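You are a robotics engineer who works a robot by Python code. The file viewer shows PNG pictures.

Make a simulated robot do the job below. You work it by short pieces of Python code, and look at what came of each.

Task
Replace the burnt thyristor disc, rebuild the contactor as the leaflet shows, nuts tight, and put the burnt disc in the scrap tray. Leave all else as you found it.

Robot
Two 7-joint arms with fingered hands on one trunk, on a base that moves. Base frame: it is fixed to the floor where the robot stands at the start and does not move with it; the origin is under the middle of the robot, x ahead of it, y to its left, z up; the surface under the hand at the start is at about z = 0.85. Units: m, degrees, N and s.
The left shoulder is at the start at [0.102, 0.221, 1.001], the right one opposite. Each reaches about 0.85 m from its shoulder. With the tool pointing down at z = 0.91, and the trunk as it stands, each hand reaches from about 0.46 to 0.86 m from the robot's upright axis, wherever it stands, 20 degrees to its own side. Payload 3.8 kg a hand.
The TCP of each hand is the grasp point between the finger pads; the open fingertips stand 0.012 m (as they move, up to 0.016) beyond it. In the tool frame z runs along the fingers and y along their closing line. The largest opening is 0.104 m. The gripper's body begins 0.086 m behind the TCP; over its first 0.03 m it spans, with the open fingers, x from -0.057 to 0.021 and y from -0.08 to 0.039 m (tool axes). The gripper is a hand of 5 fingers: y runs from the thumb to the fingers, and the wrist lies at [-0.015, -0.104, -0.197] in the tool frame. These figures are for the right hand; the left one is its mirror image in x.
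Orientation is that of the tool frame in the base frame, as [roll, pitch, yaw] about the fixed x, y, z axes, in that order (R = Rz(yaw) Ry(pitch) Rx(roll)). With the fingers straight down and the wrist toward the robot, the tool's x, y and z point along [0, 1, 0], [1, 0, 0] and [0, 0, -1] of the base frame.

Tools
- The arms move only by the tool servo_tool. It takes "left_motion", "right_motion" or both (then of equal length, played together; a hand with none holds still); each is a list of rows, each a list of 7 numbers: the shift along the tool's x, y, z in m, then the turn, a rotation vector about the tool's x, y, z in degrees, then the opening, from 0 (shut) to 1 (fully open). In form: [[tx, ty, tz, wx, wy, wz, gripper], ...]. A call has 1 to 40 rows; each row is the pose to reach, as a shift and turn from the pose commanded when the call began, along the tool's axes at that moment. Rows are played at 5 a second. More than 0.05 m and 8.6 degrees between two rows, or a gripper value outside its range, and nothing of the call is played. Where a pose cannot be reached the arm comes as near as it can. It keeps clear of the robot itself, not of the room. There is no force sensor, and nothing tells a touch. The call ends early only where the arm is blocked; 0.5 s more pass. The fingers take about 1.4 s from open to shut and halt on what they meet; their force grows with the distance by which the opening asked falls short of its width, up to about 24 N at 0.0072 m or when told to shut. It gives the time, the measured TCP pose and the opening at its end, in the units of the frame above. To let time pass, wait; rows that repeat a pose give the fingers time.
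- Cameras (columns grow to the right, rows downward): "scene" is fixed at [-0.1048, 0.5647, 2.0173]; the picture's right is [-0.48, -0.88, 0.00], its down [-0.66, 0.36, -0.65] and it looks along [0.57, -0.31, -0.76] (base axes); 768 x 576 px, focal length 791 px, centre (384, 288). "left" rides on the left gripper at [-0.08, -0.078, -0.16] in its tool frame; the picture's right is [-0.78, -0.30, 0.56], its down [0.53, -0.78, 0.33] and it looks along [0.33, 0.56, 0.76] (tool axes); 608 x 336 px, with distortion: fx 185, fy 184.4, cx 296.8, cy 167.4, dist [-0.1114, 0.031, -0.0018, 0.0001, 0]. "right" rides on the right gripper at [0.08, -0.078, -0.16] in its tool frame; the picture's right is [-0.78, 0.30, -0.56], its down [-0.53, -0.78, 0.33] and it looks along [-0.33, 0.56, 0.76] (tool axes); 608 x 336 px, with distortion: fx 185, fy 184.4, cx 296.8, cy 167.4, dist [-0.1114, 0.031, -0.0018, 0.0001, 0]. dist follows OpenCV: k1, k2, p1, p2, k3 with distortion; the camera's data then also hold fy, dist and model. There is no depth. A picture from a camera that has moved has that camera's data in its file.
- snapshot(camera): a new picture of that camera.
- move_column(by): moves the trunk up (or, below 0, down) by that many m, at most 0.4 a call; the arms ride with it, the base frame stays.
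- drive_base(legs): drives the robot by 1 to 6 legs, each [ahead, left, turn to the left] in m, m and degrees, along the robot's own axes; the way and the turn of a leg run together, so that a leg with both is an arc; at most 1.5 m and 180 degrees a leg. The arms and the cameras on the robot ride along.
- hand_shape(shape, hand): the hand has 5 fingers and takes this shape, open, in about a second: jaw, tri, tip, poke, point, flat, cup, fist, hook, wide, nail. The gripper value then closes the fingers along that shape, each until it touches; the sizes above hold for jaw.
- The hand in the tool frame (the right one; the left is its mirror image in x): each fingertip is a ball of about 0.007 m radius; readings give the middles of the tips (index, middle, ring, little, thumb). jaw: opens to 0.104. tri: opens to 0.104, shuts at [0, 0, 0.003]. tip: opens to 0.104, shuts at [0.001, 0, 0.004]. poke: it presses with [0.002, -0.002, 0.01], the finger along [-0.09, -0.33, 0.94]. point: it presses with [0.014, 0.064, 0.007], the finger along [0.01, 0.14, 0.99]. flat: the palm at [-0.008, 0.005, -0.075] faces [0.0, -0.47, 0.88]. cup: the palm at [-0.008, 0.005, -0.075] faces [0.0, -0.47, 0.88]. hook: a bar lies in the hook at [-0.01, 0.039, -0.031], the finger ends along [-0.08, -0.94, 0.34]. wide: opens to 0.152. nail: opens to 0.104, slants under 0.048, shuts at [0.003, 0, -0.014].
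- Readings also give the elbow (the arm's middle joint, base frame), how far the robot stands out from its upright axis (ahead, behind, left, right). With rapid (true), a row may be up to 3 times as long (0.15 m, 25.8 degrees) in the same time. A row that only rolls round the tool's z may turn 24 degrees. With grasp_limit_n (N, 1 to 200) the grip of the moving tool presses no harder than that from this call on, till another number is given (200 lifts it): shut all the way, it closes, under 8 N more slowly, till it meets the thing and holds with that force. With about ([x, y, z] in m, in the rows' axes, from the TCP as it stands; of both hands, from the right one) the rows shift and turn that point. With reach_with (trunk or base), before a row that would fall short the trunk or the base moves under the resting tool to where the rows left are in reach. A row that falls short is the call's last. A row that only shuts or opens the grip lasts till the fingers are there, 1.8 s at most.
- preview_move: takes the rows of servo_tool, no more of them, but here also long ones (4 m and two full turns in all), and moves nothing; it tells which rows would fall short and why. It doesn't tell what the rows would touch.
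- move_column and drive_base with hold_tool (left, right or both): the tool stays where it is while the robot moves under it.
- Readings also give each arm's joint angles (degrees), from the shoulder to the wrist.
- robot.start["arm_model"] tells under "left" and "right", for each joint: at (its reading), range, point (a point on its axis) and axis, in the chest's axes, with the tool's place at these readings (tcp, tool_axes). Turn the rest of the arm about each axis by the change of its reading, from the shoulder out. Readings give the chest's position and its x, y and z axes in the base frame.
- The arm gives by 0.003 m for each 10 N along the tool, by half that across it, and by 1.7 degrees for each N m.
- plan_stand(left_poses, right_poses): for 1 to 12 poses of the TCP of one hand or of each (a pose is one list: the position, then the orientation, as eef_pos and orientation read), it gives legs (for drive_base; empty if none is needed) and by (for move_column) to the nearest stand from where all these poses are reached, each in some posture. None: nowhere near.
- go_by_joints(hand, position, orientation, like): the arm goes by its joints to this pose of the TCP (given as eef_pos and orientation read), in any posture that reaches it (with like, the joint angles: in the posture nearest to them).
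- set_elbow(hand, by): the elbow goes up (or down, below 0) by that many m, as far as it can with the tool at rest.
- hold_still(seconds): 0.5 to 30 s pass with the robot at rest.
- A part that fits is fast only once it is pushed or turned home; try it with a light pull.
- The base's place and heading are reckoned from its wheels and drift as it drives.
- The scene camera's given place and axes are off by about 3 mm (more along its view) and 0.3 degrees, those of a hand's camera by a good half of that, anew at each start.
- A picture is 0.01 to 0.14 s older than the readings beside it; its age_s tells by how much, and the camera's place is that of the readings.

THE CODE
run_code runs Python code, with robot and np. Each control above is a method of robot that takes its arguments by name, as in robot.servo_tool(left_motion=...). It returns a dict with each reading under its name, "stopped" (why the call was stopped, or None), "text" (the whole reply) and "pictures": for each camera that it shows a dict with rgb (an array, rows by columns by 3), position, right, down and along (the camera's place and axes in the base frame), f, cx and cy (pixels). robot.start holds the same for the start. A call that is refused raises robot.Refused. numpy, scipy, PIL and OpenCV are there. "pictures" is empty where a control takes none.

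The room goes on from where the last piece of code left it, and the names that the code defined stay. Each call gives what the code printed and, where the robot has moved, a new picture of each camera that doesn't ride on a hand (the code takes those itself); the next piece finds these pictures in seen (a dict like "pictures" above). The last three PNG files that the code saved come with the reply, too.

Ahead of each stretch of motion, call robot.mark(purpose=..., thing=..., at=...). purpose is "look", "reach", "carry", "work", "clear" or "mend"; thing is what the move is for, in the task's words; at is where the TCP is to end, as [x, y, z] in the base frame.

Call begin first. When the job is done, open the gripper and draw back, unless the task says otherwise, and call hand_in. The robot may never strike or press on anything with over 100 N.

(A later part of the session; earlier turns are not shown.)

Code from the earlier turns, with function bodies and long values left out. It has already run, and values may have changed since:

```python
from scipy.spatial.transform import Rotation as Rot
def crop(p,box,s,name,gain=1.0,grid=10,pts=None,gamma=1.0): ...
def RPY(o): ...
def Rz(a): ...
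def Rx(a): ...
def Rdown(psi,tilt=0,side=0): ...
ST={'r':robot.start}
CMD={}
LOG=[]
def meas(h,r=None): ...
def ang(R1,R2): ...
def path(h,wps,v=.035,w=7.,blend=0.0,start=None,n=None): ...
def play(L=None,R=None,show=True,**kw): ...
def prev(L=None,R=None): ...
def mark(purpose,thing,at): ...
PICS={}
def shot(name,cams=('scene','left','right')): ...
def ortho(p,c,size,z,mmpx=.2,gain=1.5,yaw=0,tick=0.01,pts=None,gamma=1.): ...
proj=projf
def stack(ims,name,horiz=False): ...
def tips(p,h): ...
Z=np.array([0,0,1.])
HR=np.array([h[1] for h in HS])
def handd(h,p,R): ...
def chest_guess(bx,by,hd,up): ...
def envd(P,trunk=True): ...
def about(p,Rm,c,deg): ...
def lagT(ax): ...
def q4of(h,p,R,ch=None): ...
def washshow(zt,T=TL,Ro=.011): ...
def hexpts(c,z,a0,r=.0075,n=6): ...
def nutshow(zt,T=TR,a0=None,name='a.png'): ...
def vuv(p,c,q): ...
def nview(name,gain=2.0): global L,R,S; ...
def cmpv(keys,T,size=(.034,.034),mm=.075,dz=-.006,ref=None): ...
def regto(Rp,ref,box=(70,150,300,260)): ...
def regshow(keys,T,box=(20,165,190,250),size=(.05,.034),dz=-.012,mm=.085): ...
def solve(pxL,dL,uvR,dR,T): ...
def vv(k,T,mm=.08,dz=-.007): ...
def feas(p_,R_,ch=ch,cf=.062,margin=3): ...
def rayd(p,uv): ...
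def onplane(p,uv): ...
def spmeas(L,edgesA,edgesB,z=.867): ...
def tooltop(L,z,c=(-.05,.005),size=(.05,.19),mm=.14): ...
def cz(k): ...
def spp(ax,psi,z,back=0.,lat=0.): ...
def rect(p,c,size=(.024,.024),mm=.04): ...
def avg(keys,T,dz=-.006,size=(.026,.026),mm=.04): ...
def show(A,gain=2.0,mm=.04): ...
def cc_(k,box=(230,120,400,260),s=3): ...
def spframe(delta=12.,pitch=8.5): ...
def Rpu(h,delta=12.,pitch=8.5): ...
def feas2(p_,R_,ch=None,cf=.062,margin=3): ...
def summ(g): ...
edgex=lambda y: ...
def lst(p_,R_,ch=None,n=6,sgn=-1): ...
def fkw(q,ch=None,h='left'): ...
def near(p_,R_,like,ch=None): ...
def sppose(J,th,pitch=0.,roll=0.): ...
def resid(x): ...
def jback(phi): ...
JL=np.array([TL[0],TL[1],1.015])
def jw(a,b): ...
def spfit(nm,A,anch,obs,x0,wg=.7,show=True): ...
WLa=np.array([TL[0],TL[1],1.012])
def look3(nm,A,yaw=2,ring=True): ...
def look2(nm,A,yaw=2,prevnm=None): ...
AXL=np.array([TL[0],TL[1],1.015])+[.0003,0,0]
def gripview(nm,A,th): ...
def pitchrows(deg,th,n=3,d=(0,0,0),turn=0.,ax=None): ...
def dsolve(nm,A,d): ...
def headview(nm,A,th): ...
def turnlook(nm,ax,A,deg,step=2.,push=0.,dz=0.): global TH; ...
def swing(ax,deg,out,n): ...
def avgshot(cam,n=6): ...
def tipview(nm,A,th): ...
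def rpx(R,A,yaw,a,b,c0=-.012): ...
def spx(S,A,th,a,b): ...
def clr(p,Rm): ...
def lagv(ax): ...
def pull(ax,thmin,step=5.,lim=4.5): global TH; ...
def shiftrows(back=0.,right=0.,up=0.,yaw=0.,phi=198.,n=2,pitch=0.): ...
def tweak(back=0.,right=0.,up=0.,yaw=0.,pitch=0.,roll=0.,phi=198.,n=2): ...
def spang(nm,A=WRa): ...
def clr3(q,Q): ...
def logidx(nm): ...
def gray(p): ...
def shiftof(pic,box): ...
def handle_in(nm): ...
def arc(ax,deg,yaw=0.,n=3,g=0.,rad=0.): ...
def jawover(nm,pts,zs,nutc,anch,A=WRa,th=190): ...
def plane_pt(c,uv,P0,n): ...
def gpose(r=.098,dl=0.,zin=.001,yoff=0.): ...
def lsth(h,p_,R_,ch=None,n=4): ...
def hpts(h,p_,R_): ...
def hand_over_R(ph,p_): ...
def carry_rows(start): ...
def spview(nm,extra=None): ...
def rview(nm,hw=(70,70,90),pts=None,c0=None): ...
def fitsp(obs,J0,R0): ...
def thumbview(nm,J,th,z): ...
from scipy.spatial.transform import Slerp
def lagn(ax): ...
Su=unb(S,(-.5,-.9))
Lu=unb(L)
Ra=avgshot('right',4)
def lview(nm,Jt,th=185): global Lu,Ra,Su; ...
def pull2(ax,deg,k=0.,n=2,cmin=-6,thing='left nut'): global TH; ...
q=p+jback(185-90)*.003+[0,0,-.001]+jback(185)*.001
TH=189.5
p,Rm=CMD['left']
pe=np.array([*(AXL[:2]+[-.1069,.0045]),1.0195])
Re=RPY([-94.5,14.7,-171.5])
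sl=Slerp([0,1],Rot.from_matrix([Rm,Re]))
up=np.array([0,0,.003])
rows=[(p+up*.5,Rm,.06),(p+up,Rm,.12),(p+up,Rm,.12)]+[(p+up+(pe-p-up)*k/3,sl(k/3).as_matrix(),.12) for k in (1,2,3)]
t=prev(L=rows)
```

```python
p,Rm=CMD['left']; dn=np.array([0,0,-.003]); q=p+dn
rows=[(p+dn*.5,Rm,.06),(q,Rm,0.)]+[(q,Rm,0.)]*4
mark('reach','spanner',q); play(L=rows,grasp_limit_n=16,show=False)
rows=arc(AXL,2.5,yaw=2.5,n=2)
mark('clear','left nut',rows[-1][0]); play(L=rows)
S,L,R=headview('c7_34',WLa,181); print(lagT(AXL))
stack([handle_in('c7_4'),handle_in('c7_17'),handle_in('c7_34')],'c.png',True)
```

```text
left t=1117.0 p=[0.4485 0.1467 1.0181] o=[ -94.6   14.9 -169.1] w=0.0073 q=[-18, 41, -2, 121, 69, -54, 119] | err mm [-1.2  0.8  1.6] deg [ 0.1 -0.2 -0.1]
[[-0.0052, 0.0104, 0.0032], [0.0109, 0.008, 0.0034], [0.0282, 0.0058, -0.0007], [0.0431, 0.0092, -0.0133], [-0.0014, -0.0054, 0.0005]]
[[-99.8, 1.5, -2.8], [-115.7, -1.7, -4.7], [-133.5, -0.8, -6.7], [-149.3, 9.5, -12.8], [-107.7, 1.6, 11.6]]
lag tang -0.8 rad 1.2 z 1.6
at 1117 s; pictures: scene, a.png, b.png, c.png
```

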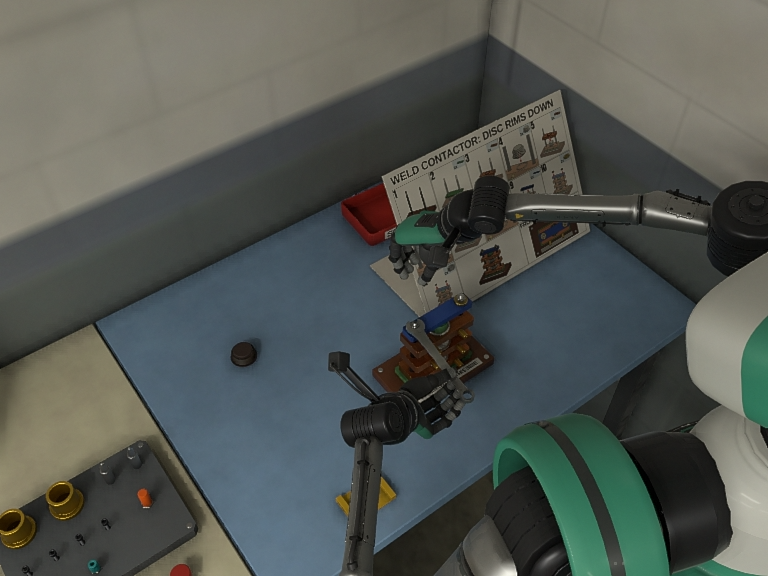

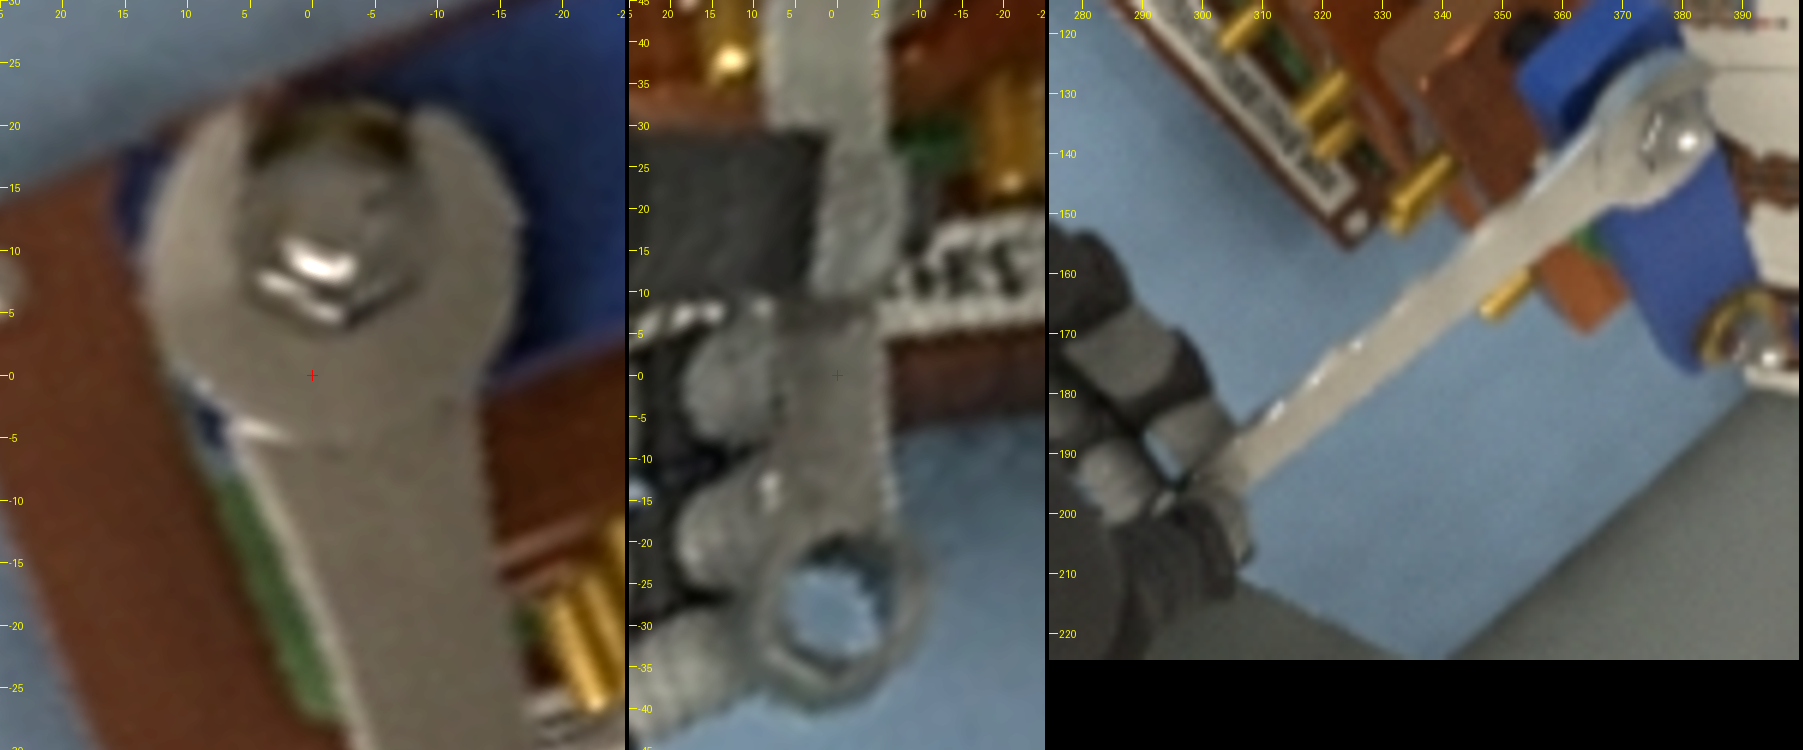

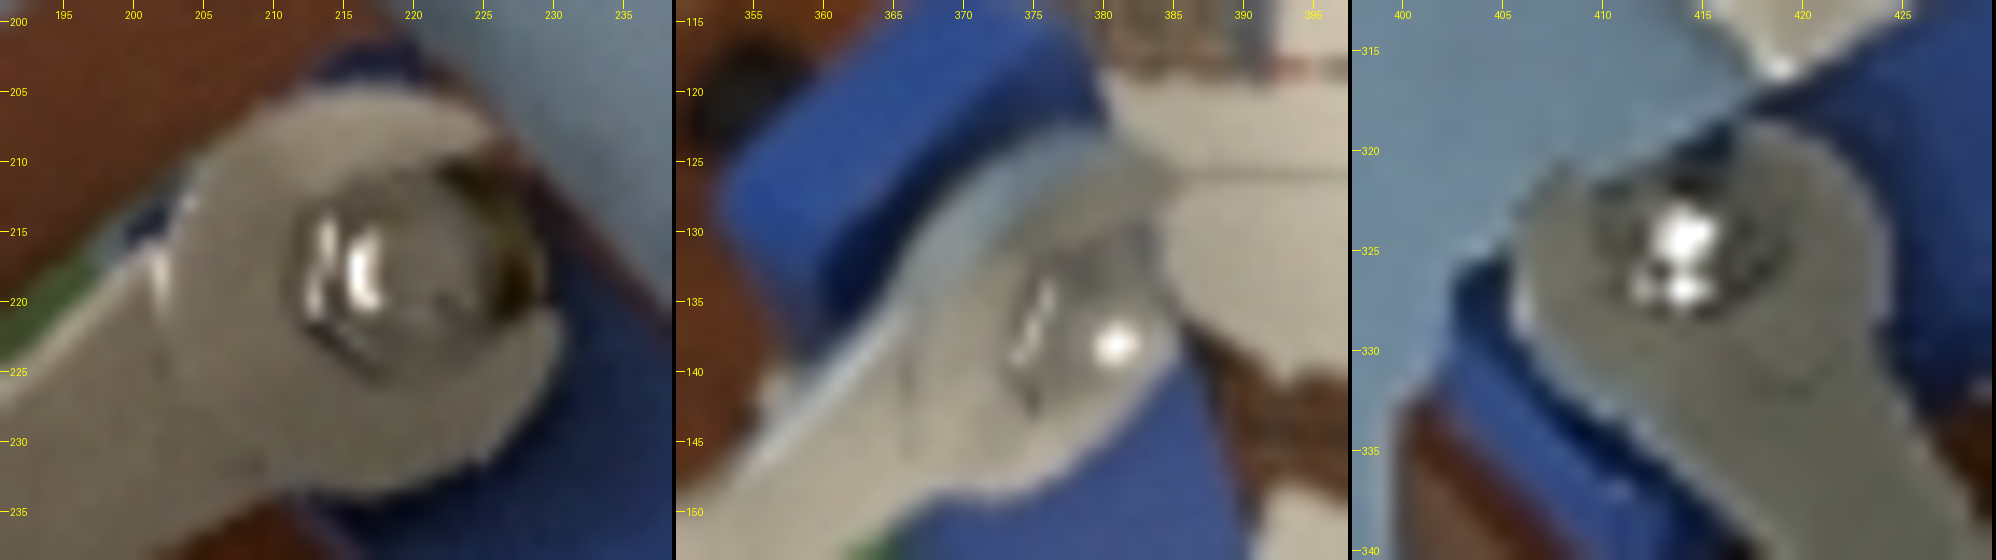

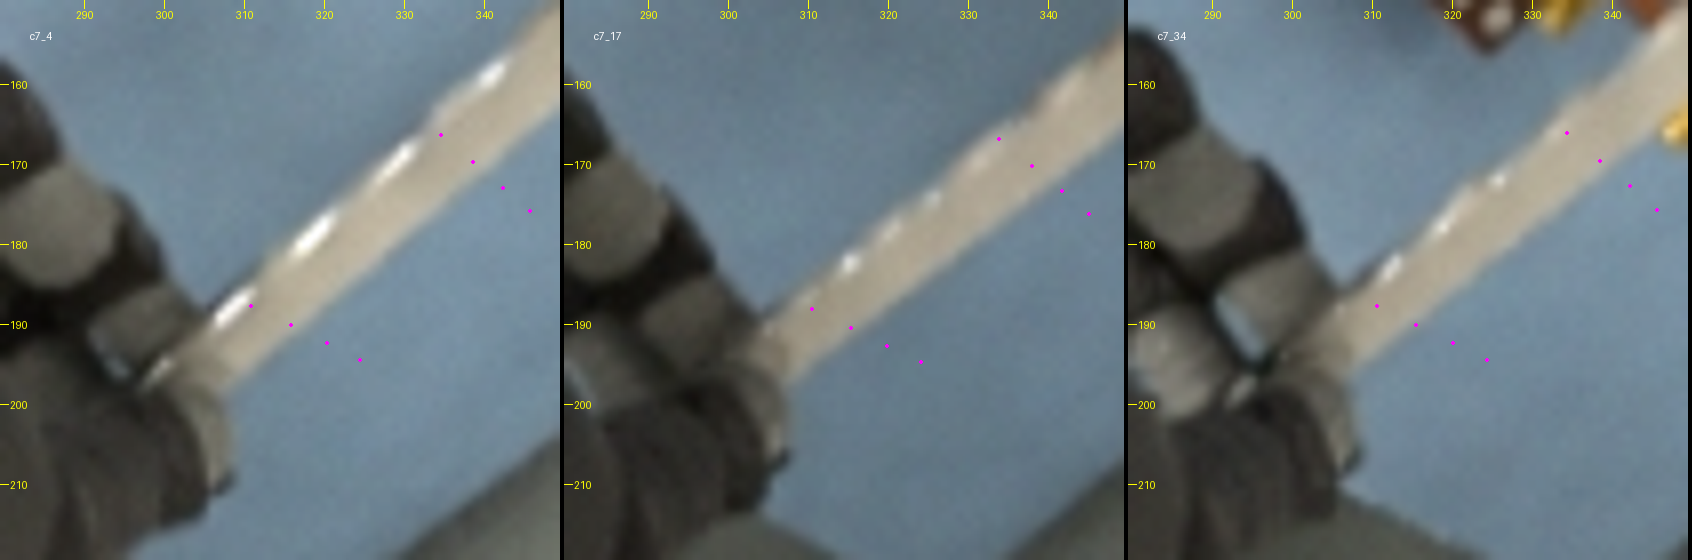

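```python
a=tweak(back=.011,up=.001,pitch=-0.8,phi=166,n=3); b=tweak(back=.030,up=.006,pitch=-1.5,phi=166,n=4)
rows=a+b[2:]
t=prev(L=rows); assert t.startswith('every'),t
mark('clear','left nut',rows[-1][0]); play(L=rows)
Jt=JL+.03*jback(166)+[0,0,.008]
S,L,R=lview('c7_35',Jt,181)
stack([handle_in('c7_4'),handle_in('c7_34'),handle_in('c7_35')],'c.png',True)
```

```text
left t=1118.5 p=[0.417  0.1546 1.0242] o=[ -94.5   16.1 -168.9] w=0.0058 q=[-27, 42, 4, 128, 69, -52, 118] | err mm [-3.6  1.4  1.7] deg [0.2 0.1 0.1]
[[-0.0067, 0.0092, 0.0035], [0.0109, 0.008, 0.0034], [0.0282, 0.0058, -0.0007], [0.0428, 0.0081, -0.0128], [-0.0003, -0.0052, 0.0019]]
at 1118 s; pictures: scene, a.png, b.png, c.png
```

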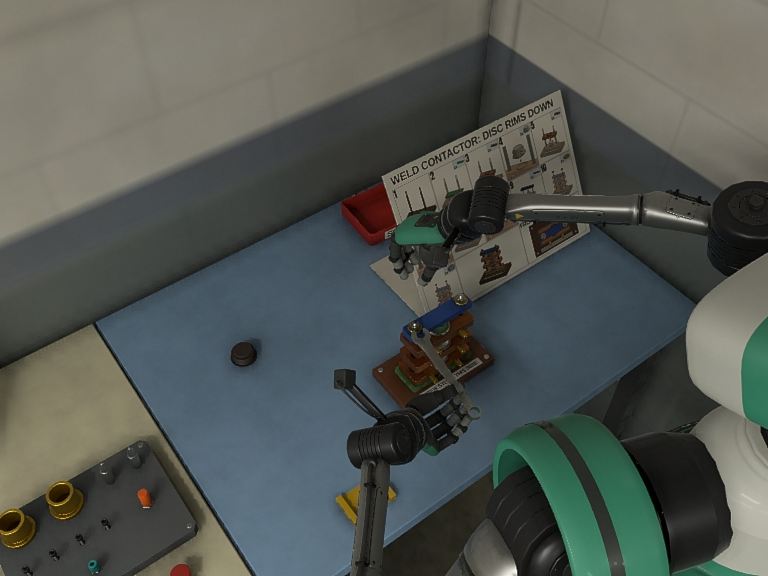

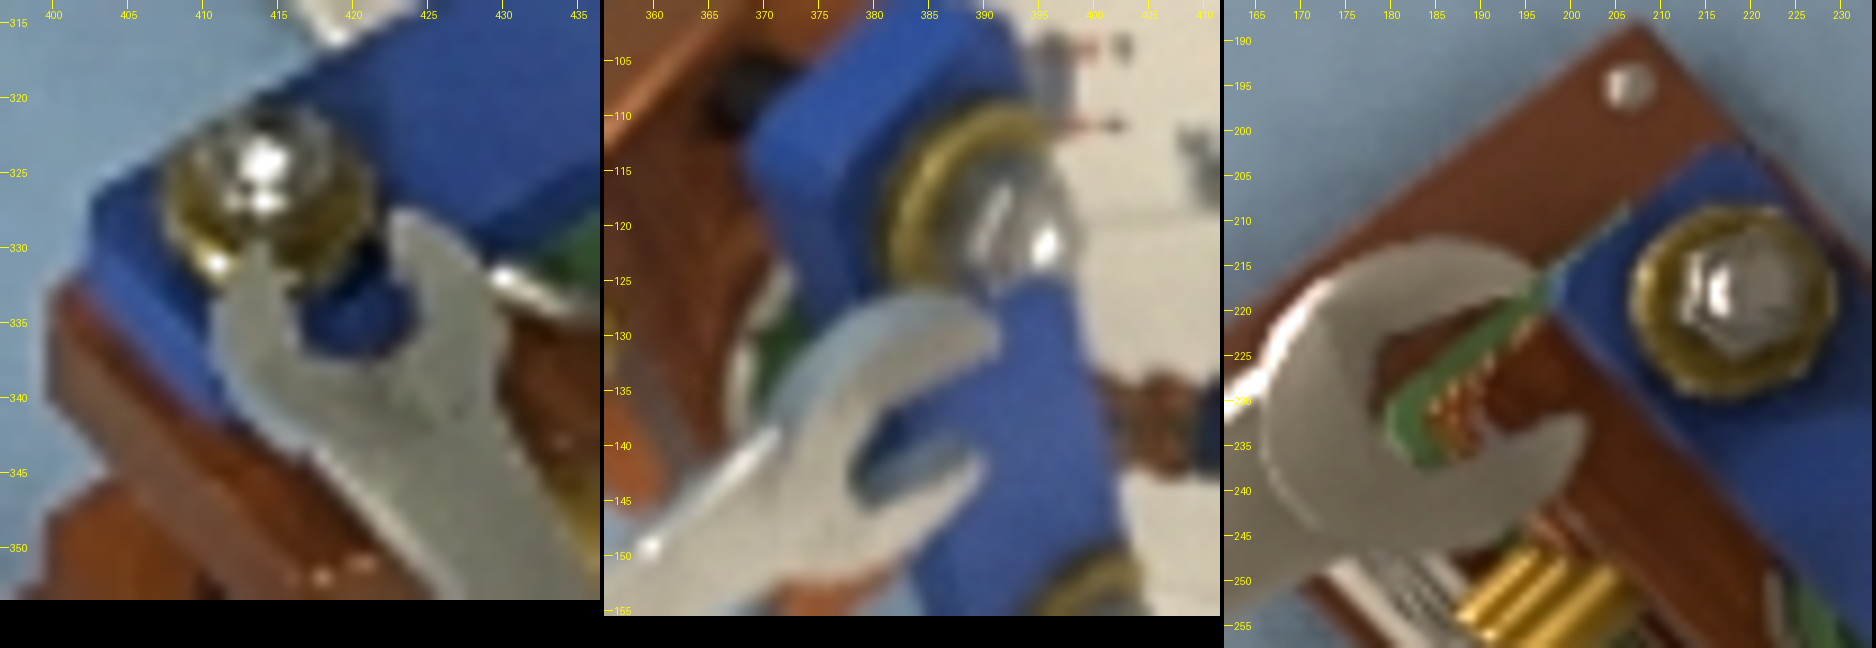

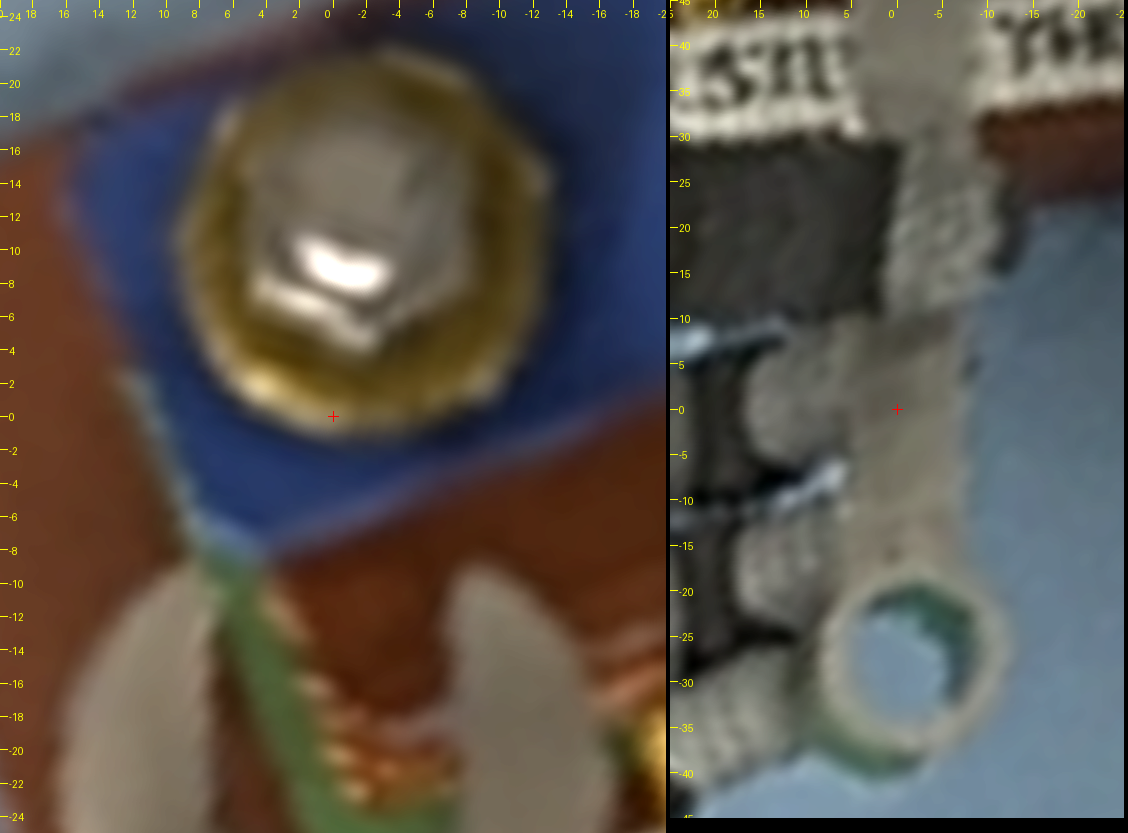

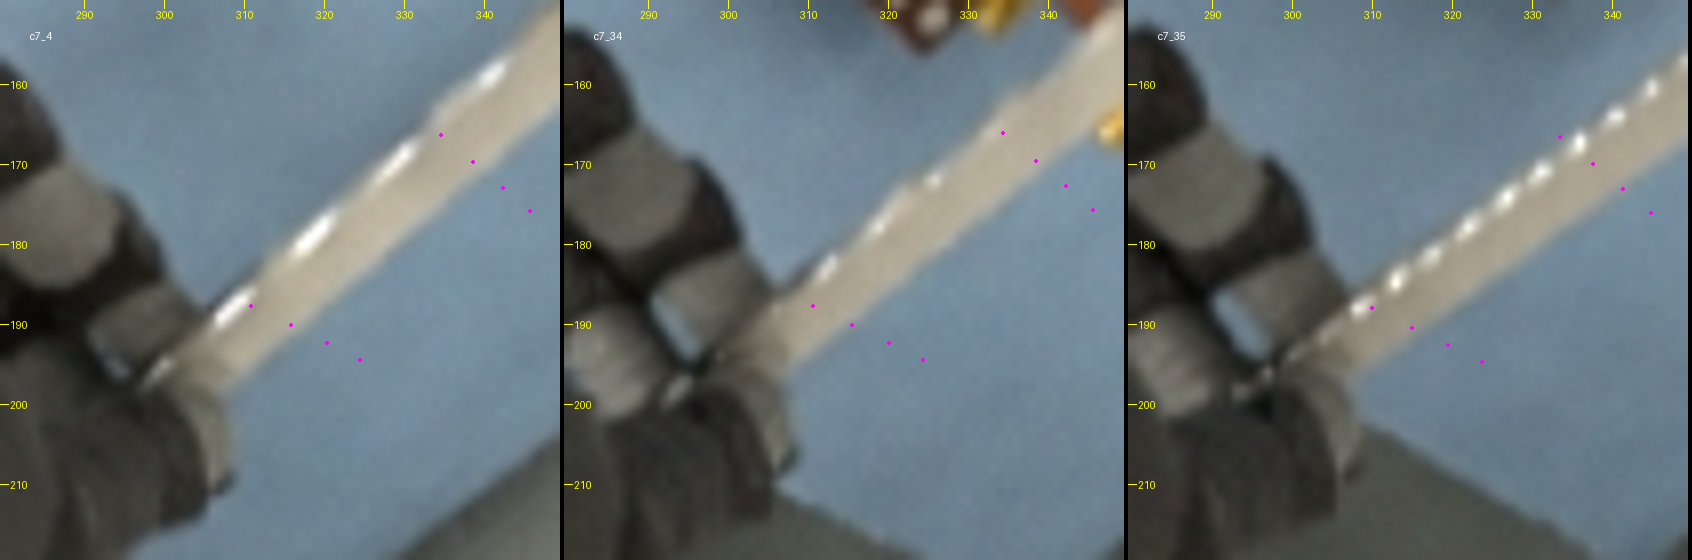

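```python
rc=Jt+Rz(1)@[-.125-.0275,-.002,0]; rc[2]=1.018
uvr=proj(Su,rc)[0]
obs=[('lt',Su,(414.7,329.3)),('rt',Su,(422.3,327.7)),('seat',Su,(420,337.7)),('ring',Su,uvr),
     ('lt',Lu,(391.5,131.8)),('rt',Lu,(390,141)),('seat',Lu,(378,141.5)),
     ('lt',Ra,(196.8,217.3)),('rt',Ra,(201.5,232)),('seat',Ra,(179,230.5))]
Jn,Rn=fitsp(obs,Jt,Rz(1)); print(Jn,Rot.from_matrix(Rn).as_euler('xyz',degrees=True))
pl,Rl=meas('left'); JIN4=Rl.T@(Jn-pl); RIN4=Rl.T@Rn; print(JIN4,RIN4)
T=tips(L,'left'); print((((T-Jn)@Rn)*1e3).round(1).tolist())
print({k:v for k,v in ST['r'].items() if k not in ('pictures','arm_model','text')})
```

```text
res [-0.1  1.1  0.8  1.   1.9  0.7 -0.5  0.   1.  -1.3  0.6 -0.4  0.5  0.7 -0.5 -0.3 -0.1 -0.6  0.4  1. ]
[0.5253 0.1532 1.0307] [-0.0867 -6.252   1.3692]
[-0.1037  0.0213  0.0239] [[-0.9715 -0.1621 -0.1728]
 [ 0.1534  0.1255 -0.9802]
 [ 0.1806 -0.9788 -0.0971]]
[[-99.8, 2.7, -2.9], [-117.1, -0.2, -4.8], [-134.9, 0.8, -5.2], [-151.0, 10.5, -8.8], [-108.5, 1.5, 10.2]]
{'stopped': None, 'time_s': 1118.5, 'left_eef_pos': [0.417, 0.1546, 1.0242], 'left_orientation': [-94.5, 16.1, -168.9], 'left_gripper_width': 0.0058, 'left_shape': 'jaw', 'left_fingertips': [[-0.0067, 0.0092, 0.0035], [0.0109, 0.008, 0.0034], [0.0282, 0.0058, -0.0007], [0.0428, 0.0081, -0.0128], [-0.0003, -0.0052, 0.0019]], 'left_joint angles': [-27.2, 41.7, 3.7, 127.9, 68.8, -52.4, 117.9], 'left_elbow': [0.0514, 0.5001, 1.1344], 'right_eef_pos': [0.6144, 0.1169, 1.0645], 'right_orientation': [179.9, 0.0, 118.0], 'right_gripper_width': 0.0163, 'right_shape': 'jaw', 'right_fingertips': [[0.0062, 0.0148, 0.0039], [-0.0106, 0.0147, 0.0041], [-0.0277, 0.0158, 0.0001], [-0.0429, 0.017, -0.0131], [-0.0003, -0.0165, 0.0029]], 'right_joint angles': [88.9, -3.3, -103.5, 55.5, -99.5, 43.6, -153.5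], 'right_elbow': [0.2831, -0.1589, 1.3247], "left joints allow a turn about the tool's z of": [360.0, -130.0], 'trunk travel left (down, up)': [-0.411, 0.046], 'robot x, y, heading': [0.0266, 0.0753, -11.8], 'stands out': [0.632, 0.359, 0.494, 0.343], 'chest position': [-0.0008, 0.0827, 1.3411], 'chest axes': [[0.9784, -0.2068, -0.0067], [0.2068, 0.9784, -0.0001], [0.0065, -0.0013, 1.0]]}
at 1118 s; pictures: none, as the robot has not moved
```

```python
last=None
for r in LOG:
    k=(tuple(np.round(r['robot x, y, heading'],2)),round(r['chest position'][2],2))
    if last is None or np.abs(np.array(k[0])-last[0]).max()>.015 or abs(k[1]-last[1])>.04:
        print(r['time_s'],r['robot x, y, heading'],r['chest position'],r['trunk travel left (down, up)'],'L',r['left_eef_pos'],'R',r['right_eef_pos'],r['right_orientation'],r.get('stopped')); last=k
print(robot.start['right_eef_pos'],robot.start['right_orientation'],robot.start['right_joint angles'],robot.start['left_eef_pos'],robot.start['left_joint angles'])
def laypose(lam,J=np.array([.917,.098,0]),hd=-88.5,h=0.):
    Rw=Rz(hd)@Rx(0)
    l=np.radians(lam); x=jback(hd); f=jback(hd+90); zs=-(f*np.cos(l)+Z*np.sin(l)); ys=np.cross(zs,x); Rw=np.stack([x,ys,zs],1)
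    Rw=Rw@np.eye(3); Rh=Rw@RIN4.T; Jx=np.array([J[0],J[1],.8514+.015*np.cos(l)+.003*np.sin(l)+h])
    return Jx-Rh@JIN4,Rh,Rw
pL,RL,Rw=laypose(40); print(pL,Rot.from_matrix(RL).as_euler('xyz',degrees=True),RL,Rw)
P=hpts('left',pL,RL); print(np.round((P[:,2]-HR-.8514)*1e3), (pL+RL@[-.08,-.078,-.16]))
S0=robot.start['pictures']['scene']
a=ortho(S0,np.array([.91,.17,0]),(.12,.24),.855,mmpx=.3,gain=1.8,yaw=0,tick=.01); stack([a],'a.png',True)
```

```text
2.1 [-0.0054, -0.0011, -0.0] [0.0142, -0.0012, 1.1456] [-0.22, 0.236] L [0.3611, 0.3632, 1.2336] R [0.5741, 0.0095, 1.246] [-179.8, -0.3, 89.9] None
4.6 [0.1729, 0.0802, -19.7] [0.1826, 0.0762, 1.1453] [-0.219, 0.237] L [0.6342, 0.2989, 1.2359] R [0.7122, -0.1071, 1.2473] [179.9, -0.2, 70.1] None
24.6 [0.1639, 0.087, -18.1] [0.1747, 0.083, 1.1476] [-0.22, 0.236] L [0.718, 0.3018, 0.8857] R [0.7115, -0.083, 1.249] [179.8, -0.1, 72.0] None
26.6 [0.0357, 0.1019, -0.5] [0.0507, 0.0998, 1.1466] [-0.22, 0.236] L [0.502, 0.4733, 0.8856] R [0.6111, 0.1047, 1.2461] [179.9, -0.1, 89.7] None
29.9 [0.0358, 0.1018, -0.5] [0.0221, 0.0996, 1.2468] [-0.32, 0.136] L [0.5015, 0.4734, 0.8854] R [0.61, 0.1042, 1.3467] [179.9, 0.0, 89.7] None
62.5 [0.0265, 0.0751, -11.9] [0.0105, 0.0785, 1.2513] [-0.322, 0.134] L [0.5064, 0.2636, 0.9856] R [0.588, -0.1154, 1.0628] [179.9, -0.3, 106.4] None
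64.5 [0.0266, 0.0753, -11.8] [0.0111, 0.0801, 1.2514] [-0.322, 0.134] L [0.5091, 0.2984, 1.0821] R [0.5887, -0.1137, 1.0627] [179.9, -0.2, 106.4] None
911.7 [0.0266, 0.0753, -11.8] [-0.0006, 0.0824, 1.3413] [-0.411, 0.046] L [0.3185, 0.2026, 0.9317] R [0.6111, -0.1177, 1.0701] [171.3, -36.9, 100.8] None
968.6 [0.0267, 0.0751, -11.9] [-0.0003, 0.0805, 1.3417] [-0.411, 0.046] L [0.4474, 0.1515, 1.0165] R [0.6274, 0.0218, 1.069] [179.9, 0.0, 117.8] None
969.4 [0.0266, 0.0752, -11.8] [-0.0005, 0.0801, 1.3417] [-0.411, 0.046] L [0.4478, 0.1532, 1.0165] R [0.6273, 0.0217, 1.069] [179.9, 0.0, 117.8] None
1030.0 [0.0267, 0.075, -11.9] [-0.0004, 0.079, 1.34] [-0.411, 0.046] L [0.4732, 0.1242, 1.0179] R [0.6263, 0.0209, 1.0692] [179.8, -0.1, 117.8] None
1030.9 [0.0265, 0.0754, -11.8] [-0.0033, 0.0806, 1.3408] [-0.411, 0.046] L [0.478, 0.1275, 1.0177] R [0.625, 0.0237, 1.0708] [179.8, 0.0, 117.8] None
1047.7 [0.0267, 0.0751, -11.9] [-0.0015, 0.0801, 1.3404] [-0.411, 0.046] L [0.4603, 0.0454, 1.0161] R [0.6263, 0.0208, 1.0698] [179.9, -0.1, 117.6] None
1048.6 [0.0266, 0.0753, -11.8] [-0.0014, 0.0809, 1.3407] [-0.411, 0.046] L [0.4625, 0.0579, 1.0167] R [0.6269, 0.0237, 1.069] [179.9, -0.1, 117.6] None
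1083.8 [0.0266, 0.075, -11.9] [-0.0007, 0.0808, 1.3419] [-0.411, 0.046] L [0.4657, 0.0241, 1.0156] R [0.627, 0.0217, 1.0631] [179.7, -0.1, 118.0] None
1084.9 [0.0266, 0.0753, -11.8] [-0.0013, 0.0826, 1.3409] [-0.411, 0.046] L [0.4652, 0.0346, 1.0149] R [0.6271, 0.024, 1.0635] [179.8, 0.0, 118.0] None
1086.3 [0.0266, 0.075, -11.9] [-0.0016, 0.0778, 1.3407] [-0.411, 0.046] L [0.4616, 0.0405, 1.0165] R [0.6269, 0.0205, 1.0648] [179.7, -0.1, 118.0] None
1087.1 [0.0267, 0.0756, -11.8] [-0.0013, 0.0832, 1.3414] [-0.411, 0.046] L [0.4608, 0.0383, 1.0147] R [0.6281, 0.0241, 1.0642] [180.0, 0.1, 118.2] None
1110.9 [0.0267, 0.0751, -11.9] [-0.0007, 0.0807, 1.3416] [-0.411, 0.046] L [0.4531, 0.1334, 1.018] R [0.6131, 0.1155, 1.065] [179.9, 0.0, 118.0] None
1113.1 [0.0266, 0.0756, -11.8] [-0.0018, 0.082, 1.3403] [-0.411, 0.046] L [0.4479, 0.1377, 1.0162] R [0.6129, 0.119, 1.0651] [179.9, 0.0, 118.2] None
[0.5736, 0.008, 1.1275] [180.0, 0.0, 89.9] [134.6, 11.7, -66.5, 72.8, -107.5, 106.4, -123.8] [0.3617, 0.3651, 1.1165] [38.5, 94.7, 42.4, 115.5, 105.6, -110.1, 30.8]
[0.9076 0.2061 0.8644] [133.4256   0.7525  77.8142] [[ 0.2111  0.6739  0.708 ]
 [ 0.9774 -0.1358 -0.1621]
 [-0.0131  0.7262 -0.6874]] [[ 0.0262 -0.6426 -0.7658]
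 [-0.9997 -0.0168 -0.0201]
 [ 0.      0.766  -0.6428]]
[10.  7.  8. 17. -0.  5. 14. 42. 27. 26. 13. 39. 30. 51. 78. 29. 51. 78. 29. 51. 78. 29. 51. 77.] [0.7249 0.1644 0.9188]
at 1118 s; pictures: a.png
```

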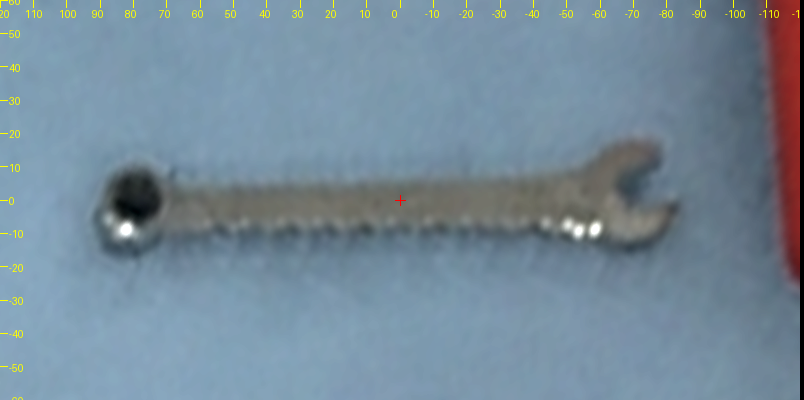

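```python
for r in LOG:
    if 4<r['time_s']<27 : print(r['time_s'],r['robot x, y, heading'],r['stands out'],'L',r['left_eef_pos'],r['left_orientation'],r.get('stopped'))
pL,RL,Rw=laypose(36)
cD=np.array([.7485,.3865]); 
for st_ in ((.164,.087,-18.1,.12),(.173,.08,-19.7,.12),(.173,.08,-19.7,.06)):
    ch=chest_guess(*st_); print(st_)
    print(' lay'); lsth('left',pL,RL,ch,n=3)
    for psi,tl in ((20,35),(40,35),(55,35),(40,25)):
        print(' tray',psi,tl,len(feas2(np.array([.935,0.0,.885]),Rdown(psi,tl),ch)),round(q4of('left',np.array([.935,0.0,.885]),Rdown(psi,tl),ch)))
a=ortho(S,np.array([.90,0.0,0]),(.26,.30),.885,mmpx=.35,gain=1.8,yaw=0,tick=.02); b=ortho(S,np.array([.90,0.0,0]),(.26,.30),.852,mmpx=.35,gain=1.8,yaw=0,tick=.02); stack([a,b],'a.png',True)
```

```text
4.6 [0.1729, 0.0802, -19.7] [0.649, 0.37, 0.576, 0.331] L [0.6342, 0.2989, 1.2359] [-179.9, 0.0, 70.0] None
7.5 [0.1728, 0.0802, -19.7] [0.695, 0.37, 0.491, 0.331] L [0.8977, 0.2245, 0.9332] [-179.7, -0.2, 90.0] None
8.4 [0.1728, 0.0802, -19.7] [0.699, 0.37, 0.491, 0.331] L [0.8982, 0.2246, 0.9336] [-179.9, -0.1, 90.0] None
10.3 [0.1728, 0.0802, -19.7] [0.727, 0.37, 0.465, 0.331] L [0.912, 0.171, 0.8742] [180.0, 0.1, 91.5] None
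11.7 [0.1728, 0.0802, -19.7] [0.724, 0.37, 0.461, 0.331] L [0.9127, 0.1726, 0.8469] [180.0, 0.0, 91.5] None
12.3 [0.1728, 0.0802, -19.7] [0.724, 0.37, 0.461, 0.331] L [0.9123, 0.1736, 0.846] [180.0, 0.0, 91.5] None
12.7 [0.1728, 0.0802, -19.7] [0.724, 0.37, 0.46, 0.331] L [0.9127, 0.174, 0.844] [180.0, 0.1, 91.5] None
13.4 [0.1728, 0.0802, -19.7] [0.725, 0.37, 0.46, 0.331] L [0.9115, 0.1735, 0.8425] [179.9, 0.1, 91.5] None
14.1 [0.1728, 0.0802, -19.7] [0.721, 0.37, 0.46, 0.331] L [0.9119, 0.1732, 0.8427] [179.9, 0.0, 91.5] None
15.2 [0.1728, 0.0802, -19.7] [0.717, 0.37, 0.464, 0.331] L [0.9133, 0.1736, 0.8655] [-180.0, 0.0, 91.5] None
16.1 [0.1728, 0.0802, -19.7] [0.713, 0.37, 0.469, 0.331] L [0.9121, 0.1773, 0.883] [-180.0, 0.0, 91.5] None
18.2 [0.1727, 0.0802, -19.7] [0.733, 0.37, 0.461, 0.331] L [0.9195, 0.1725, 0.843] [180.0, 0.1, 86.5] None
19.5 [0.1728, 0.0802, -19.7] [0.726, 0.37, 0.462, 0.331] L [0.9178, 0.1732, 0.8442] [-179.9, 0.1, 86.7] None
20.8 [0.1728, 0.0802, -19.7] [0.726, 0.37, 0.466, 0.331] L [0.919, 0.1735, 0.8655] [-179.8, 0.1, 86.7] None
23.7 [0.1728, 0.0801, -19.7] [0.649, 0.37, 0.576, 0.331] L [0.7196, 0.2999, 0.8856] [-180.0, 0.4, 91.9] None
24.6 [0.1639, 0.087, -18.1] [0.648, 0.378, 0.583, 0.337] L [0.718, 0.3018, 0.8857] [-179.8, 0.1, 92.0] None
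26.6 [0.0357, 0.1019, -0.5] [0.65, 0.372, 0.582, 0.361] L [0.502, 0.4733, 0.8856] [-179.7, 0.1, 109.7] None
(0.164, 0.087, -18.1, 0.12)
 lay
  n 75 q4 94
     [22, 4, 15, 94, -159, 30, 162] [0.38 0.28 0.86]
     [33, -18, 37, 94, -153, 40, 127] [0.39 0.17 0.89]
     [78, 65, -98, 94, 153, 39, -61] [0.5  0.48 1.08]
     [-58, 138, 17, 94, 158, 52, -22] [0.55 0.39 1.2 ]
     [-57, 141, 14, 94, 159, 53, -19] [0.55 0.38 1.21]
     [22, 4, 15, 94, 21, -30, -18] [0.38 0.28 0.86]
     [33, -18, 37, 94, 27, -40, -53] [0.39 0.17 0.89]
     [57, 64, -71, 94, -26, -36, 107] [0.48 0.48 1.05]
     [-57, 141, 14, 94, -21, -53, 161] [0.55 0.38 1.21]
     [-57, 141, 14, 94, -21, -53, 161] [0.55 0.38 1.21]
 tray 20 35 0 20
 tray 40 35 97 60
 tray 55 35 69 71
 tray 40 25 95 56
(0.173, 0.08, -19.7, 0.12)
 lay
  n 82 q4 98
     [19, 5, 18, 98, -158, 31, 162] [0.39 0.28 0.86]
     [22, 55, -26, 98, 161, 29, -101] [0.44 0.46 0.97]
     [94, 68, -118, 98, 152, 43, -52] [0.51 0.47 1.12]
     [-54, 142, 7, 98, 159, 56, -15] [0.57 0.36 1.22]
     [19, 5, 18, 98, 22, -31, -18] [0.39 0.28 0.86]
     [15, 30, -1, 98, 3, -26, 29] [0.4  0.39 0.89]
     [59, 69, -76, 98, -27, -37, 112] [0.49 0.48 1.06]
     [-54, 142, 7, 98, -21, -56, 165] [0.57 0.36 1.22]
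     [-54, 142, 7, 98, -21, -56, 165] [0.57 0.36 1.22]
 tray 20 35 124 38
 tray 40 35 98 67
 tray 55 35 69 76
 tray 40 25 95 63
(0.173, 0.08, -19.7, 0.06)
 lay
  n 68 q4 111
     [25, 3, 21, 111, -161, 45, 164] [0.41 0.25 0.79]
     [35, -16, 35, 111, -160, 51, 140] [0.42 0.16 0.81]
     [-32, 125, 9, 111, 160, 49, -34] [0.54 0.43 1.17]
     [-30, 142, -2, 111, 161, 54, -16] [0.56 0.37 1.22]
     [25, 3, 21, 111, 19, -45, -16] [0.41 0.25 0.79]
     [18, 33, 5, 111, 10, -37, 25] [0.42 0.4  0.83]
     [89, 79, -96, 111, -16, -40, 108] [0.5  0.5  1.05]
     [-30, 139, 0, 111, -20, -53, 161] [0.55 0.38 1.21]
     [-30, 142, -2, 111, -19, -54, 164] [0.56 0.37 1.22]
 tray 20 35 102 60
 tray 40 35 88 81
 tray 55 35 64 90
 tray 40 25 75 77
at 1118 s; pictures: a.png
```

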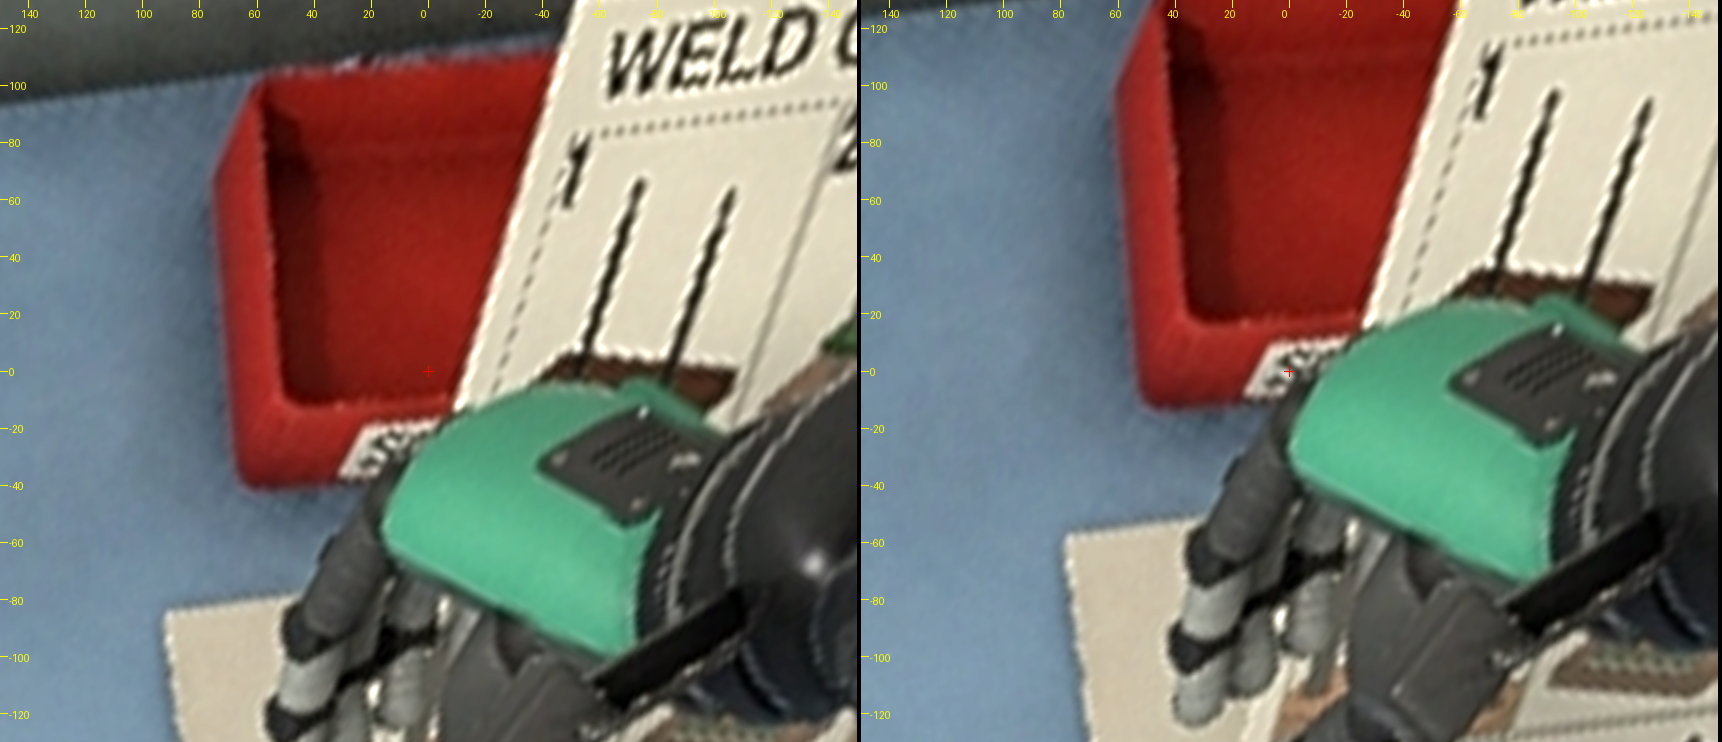

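```python
bx,by,bh=ST['r']['robot x, y, heading']; far=(.173,.08,-19.7)
def pre(p_,R_,dz=0.):
    rel=Rz(-far[2])@(np.array(p_)-[far[0],far[1],0]); return Rz(bh)@rel+[bx,by,dz],Rz(bh-far[2])@R_
pP,RP=pre([.87,.25,.975],RL,.195); print(pP,Rot.from_matrix(RP).as_euler('xyz',degrees=True))
lsth('left',pP,RP,n=4)
p,Rm=CMD['left']; print('turn',ang(Rm,RP),np.degrees(Rot.from_matrix(RP@Rm.T).as_rotvec()))
sl=Slerp([0,1],Rot.from_matrix([Rm,RP]))
wl=[(np.array([.43,.20,1.07]),sl(.08).as_matrix(),0.),(np.array([.53,.30,1.14]),sl(.5).as_matrix(),0.),(pP,RP,0.)]
rowsL=path('left',wl,v=.025,w=6.5,blend=1.5)
pr,Rr=CMD['right']; pR=np.array([.57,0.0,1.24]); RR=Rdown(100,5)
rowsR=path('right',[(np.array([.60,.06,1.14]),Rdown(110,2),.15),(pR,RR,.15)],v=.025,blend=1.)
print(len(rowsL),len(rowsR),prev(L=rowsL,R=rowsR)[:200])
q=np.array(ST['r']['left_joint angles'])
for i,(p_,R_,g_) in enumerate(rowsL):
    Jx=p_+R_@JIN4; sp=np.array([Jx+R_@RIN4@[x,0,0] for x in np.linspace(-.16,.01,9)])
    rr=rowsR[min(i,len(rowsR)-1)]; PR=hpts('right',rr[0],rr[1])
    d=(np.linalg.norm(PR[:,None]-sp[None],axis=2).min(1)-HR).min()
    a=near(p_,R_,q); q=a[0]
    if i%2==0: print(i,p_.round(3),'env',int(handd('left',p_,R_)*1e3),int(envd(sp).min()*1e3),'toR',int(d*1e3),q.round().astype(int).tolist(),a[2].round(2),round(a[1],3))
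```

```text
[0.6936 0.3395 1.17  ] [137.3135   1.6964  85.7973]
  n 68 q4 106
     [18, 8, 22, 106, -159, 48, 165] [0.21 0.32 1.08]
     [22, -1, 28, 106, -159, 51, 154] [0.22 0.27 1.08]
     [28, -9, 35, 106, -161, 55, 144] [0.23 0.23 1.09]
     [-39, 128, 5, 106, 160, 42, -30] [0.27 0.49 1.46]
     [-39, 138, -2, 106, 159, 45, -18] [0.28 0.45 1.49]
     [-39, 141, -4, 106, 159, 46, -14] [0.28 0.44 1.5 ]
     [18, 8, 22, 106, 21, -48, -15] [0.21 0.32 1.08]
     [30, -12, 37, 106, 18, -55, -40] [0.23 0.22 1.1 ]
     [13, 61, -13, 106, 8, -34, 58] [0.2  0.53 1.2 ]
     [-52, 108, 30, 106, -14, -36, 122] [0.24 0.54 1.39]
     [-39, 138, -2, 106, -21, -45, 162] [0.28 0.45 1.49]
     [-39, 141, -4, 106, -21, -46, 166] [0.28 0.44 1.5 ]
turn 136.20684359389134 [103.0455 -80.6254 -37.8613]
23 10 every row is in reach
left fingertips at the last pose, as now bent (base frame): [[0.702, 0.331, 1.176], [0.702, 0.349, 1.174], [0.7, 0.367, 1.174], [0.694, 0.382, 1.185], [0.691, 0.338, 1.166]]
righ
0 [0.422 0.162 1.031] env 80 20 toR 81 [-27, 44, 5, 128, 70, -52, 117] [0.06 0.5  1.14] 0.105
2 [0.432 0.195 1.063] env 98 65 toR 107 [-29, 45, 14, 132, 70, -59, 114] [0.06 0.51 1.15] 0.105
4 [0.45  0.22  1.084] env 112 97 toR 138 [-29, 53, 19, 132, 70, -59, 111] [0.08 0.54 1.18] 0.105
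6 [0.473 0.243 1.1  ] env 123 120 toR 169 [-28, 58, 22, 131, 66, -60, 107] [0.09 0.55 1.2 ] 0.105
8 [0.496 0.266 1.116] env 142 142 toR 206 [-27, 63, 24, 130, 62, -60, 102] [0.11 0.56 1.22] 0.105
10 [0.519 0.288 1.132] env 164 164 toR 218 [-24, 65, 24, 129, 57, -61, 94] [0.12 0.56 1.23] 0.105
12 [0.546 0.303 1.142] env 179 180 toR 220 [-24, 71, 23, 127, 51, -56, 91] [0.13 0.57 1.25] 0.105
14 [0.577 0.311 1.149] env 188 190 toR 219 [-21, 79, 16, 124, 42, -49, 92] [0.15 0.57 1.29] 0.105
16 [0.608 0.319 1.154] env 202 200 toR 222 [-2, 81, -3, 121, 31, -46, 90] [0.17 0.57 1.29] 0.105
18 [0.639 0.326 1.16 ] env 218 204 toR 231 [7, 72, -10, 116, 22, -45, 78] [0.18 0.55 1.25] 0.105
20 [0.67  0.334 1.166] env 234 191 toR 244 [12, 67, -14, 111, 13, -39, 69] [0.19 0.54 1.23] 0.105
22 [0.694 0.339 1.17 ] env 216 183 toR 258 [15, 64, -17, 106, 6, -34, 63] [0.2  0.53 1.22] 0.105
at 1118 s; pictures: scene
```

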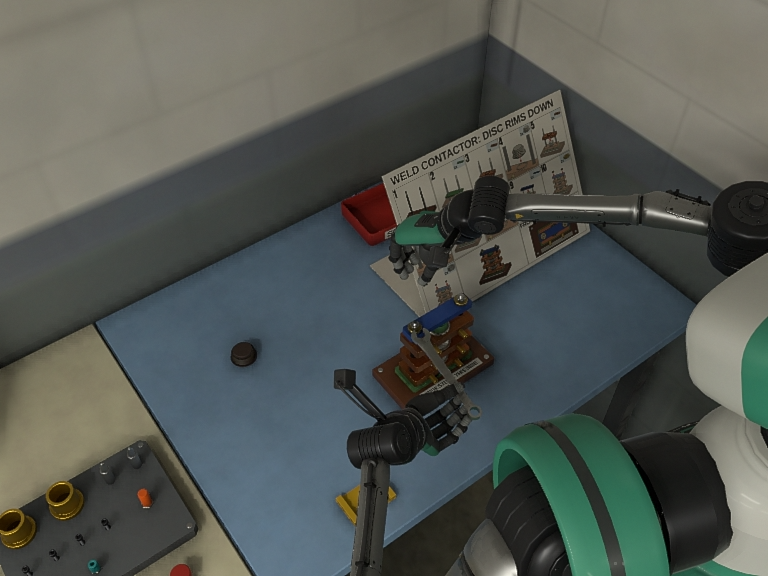

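```python
pP,RP=pre([.87,.26,1.05],RL,0.)
lsth('left',pP,RP,chest_guess(bx,by,bh,.12),n=3)
sl=Slerp([0,1],Rot.from_matrix([Rm,RP]))
wl=[(np.array([.425,.20,1.06]),sl(.08).as_matrix(),0.),(np.array([.52,.31,1.08]),sl(.5).as_matrix(),0.),(pP,RP,0.)]
rowsL=path('left',wl,v=.025,w=6.5,blend=1.5)
rowsR=path('right',[(np.array([.60,.06,1.14]),Rdown(110,2),.15),(pR,RR,.15)],v=.018,blend=1.)
t=prev(L=rowsL,R=rowsR); assert t.startswith('every'),t
for i,(p_,R_,g_) in enumerate(rowsL):
    Jx=p_+R_@JIN4; sp=np.array([Jx+R_@RIN4@[x,0,0] for x in np.linspace(-.16,.01,9)])
    rr=rowsR[min(i,len(rowsR)-1)]; PR=hpts('right',rr[0],rr[1])
    d=(np.linalg.norm(PR[:,None]-sp[None],axis=2).min(1)-HR).min()
    e=(int(handd('left',p_,R_)*1e3),int(envd(sp).min()*1e3),int(d*1e3),int(envd((p_+R_@[-.08,-.078,-.16])[None])[0]*1e3))
    assert i<1 or min(e)>35,(i,e)
mark('carry','spanner',pP); play(L=rowsL,R=rowsR,grasp_limit_n=14)
S,L,R=shot('c7_36'); print(ST['r']['left_fingertips'],ST['r']['left_elbow'],ST['r']['right_elbow'])
stack([crop(PICS[n,'l'],(265,115,415,225),6,None,gain=1.6,grid=10) for n in ('c7_35','c7_36')],'a.png',True)
```

```text
n 76 q4 118
     [31, 9, 26, 118, -158, 65, 166] [0.27 0.31 0.88]
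     [14, 50, 13, 118, -153, 48, -152] [0.22 0.49 0.96]
     [4, 74, 9, 118, -159, 39, -122] [0.21 0.55 1.06]
     [149, -10, 142, 118, 155, 60, 43] [0.32 0.21 1.35]
     [149, -10, 142, 118, 155, 60, 43] [0.32 0.21 1.35]
     [29, 12, 25, 118, 23, -64, -11] [0.26 0.33 0.88]
     [17, 43, 14, 118, 27, -51, 21] [0.23 0.47 0.94]
     [18, 96, -16, 118, 9, -33, 90] [0.21 0.56 1.17]
     [149, -10, 142, 118, -25, -60, -137] [0.32 0.21 1.35]
left t=1123.5 p=[0.6923 0.3463 1.0514] o=[137.5   1.6  85.6] w=0.0045 q=[7, 51, -15, 95, -15, -22, 70] | err mm [ 0.1 -3.1  1.4] deg [ 0.1  0.2 -0.2]
right t=1123.5 p=[ 0.5702 -0.0007  1.2427] o=[174.9   0.1 100. ] w=0.0163 q=[110, 23, -100, 90, -104, 59, -127] | err mm [ 0.2 -0.7  2.7] deg [-0.1 -0.1  0. ]
[[-0.0051, 0.0087, 0.0037], [0.0114, 0.0083, 0.0019], [0.0282, 0.0058, -0.0007], [0.0432, 0.0069, -0.0128], [0.0, -0.0056, 0.0026]] [0.1775, 0.4968, 1.1566] [0.2305, -0.2809, 1.4301]
at 1124 s; pictures: scene, a.png
```

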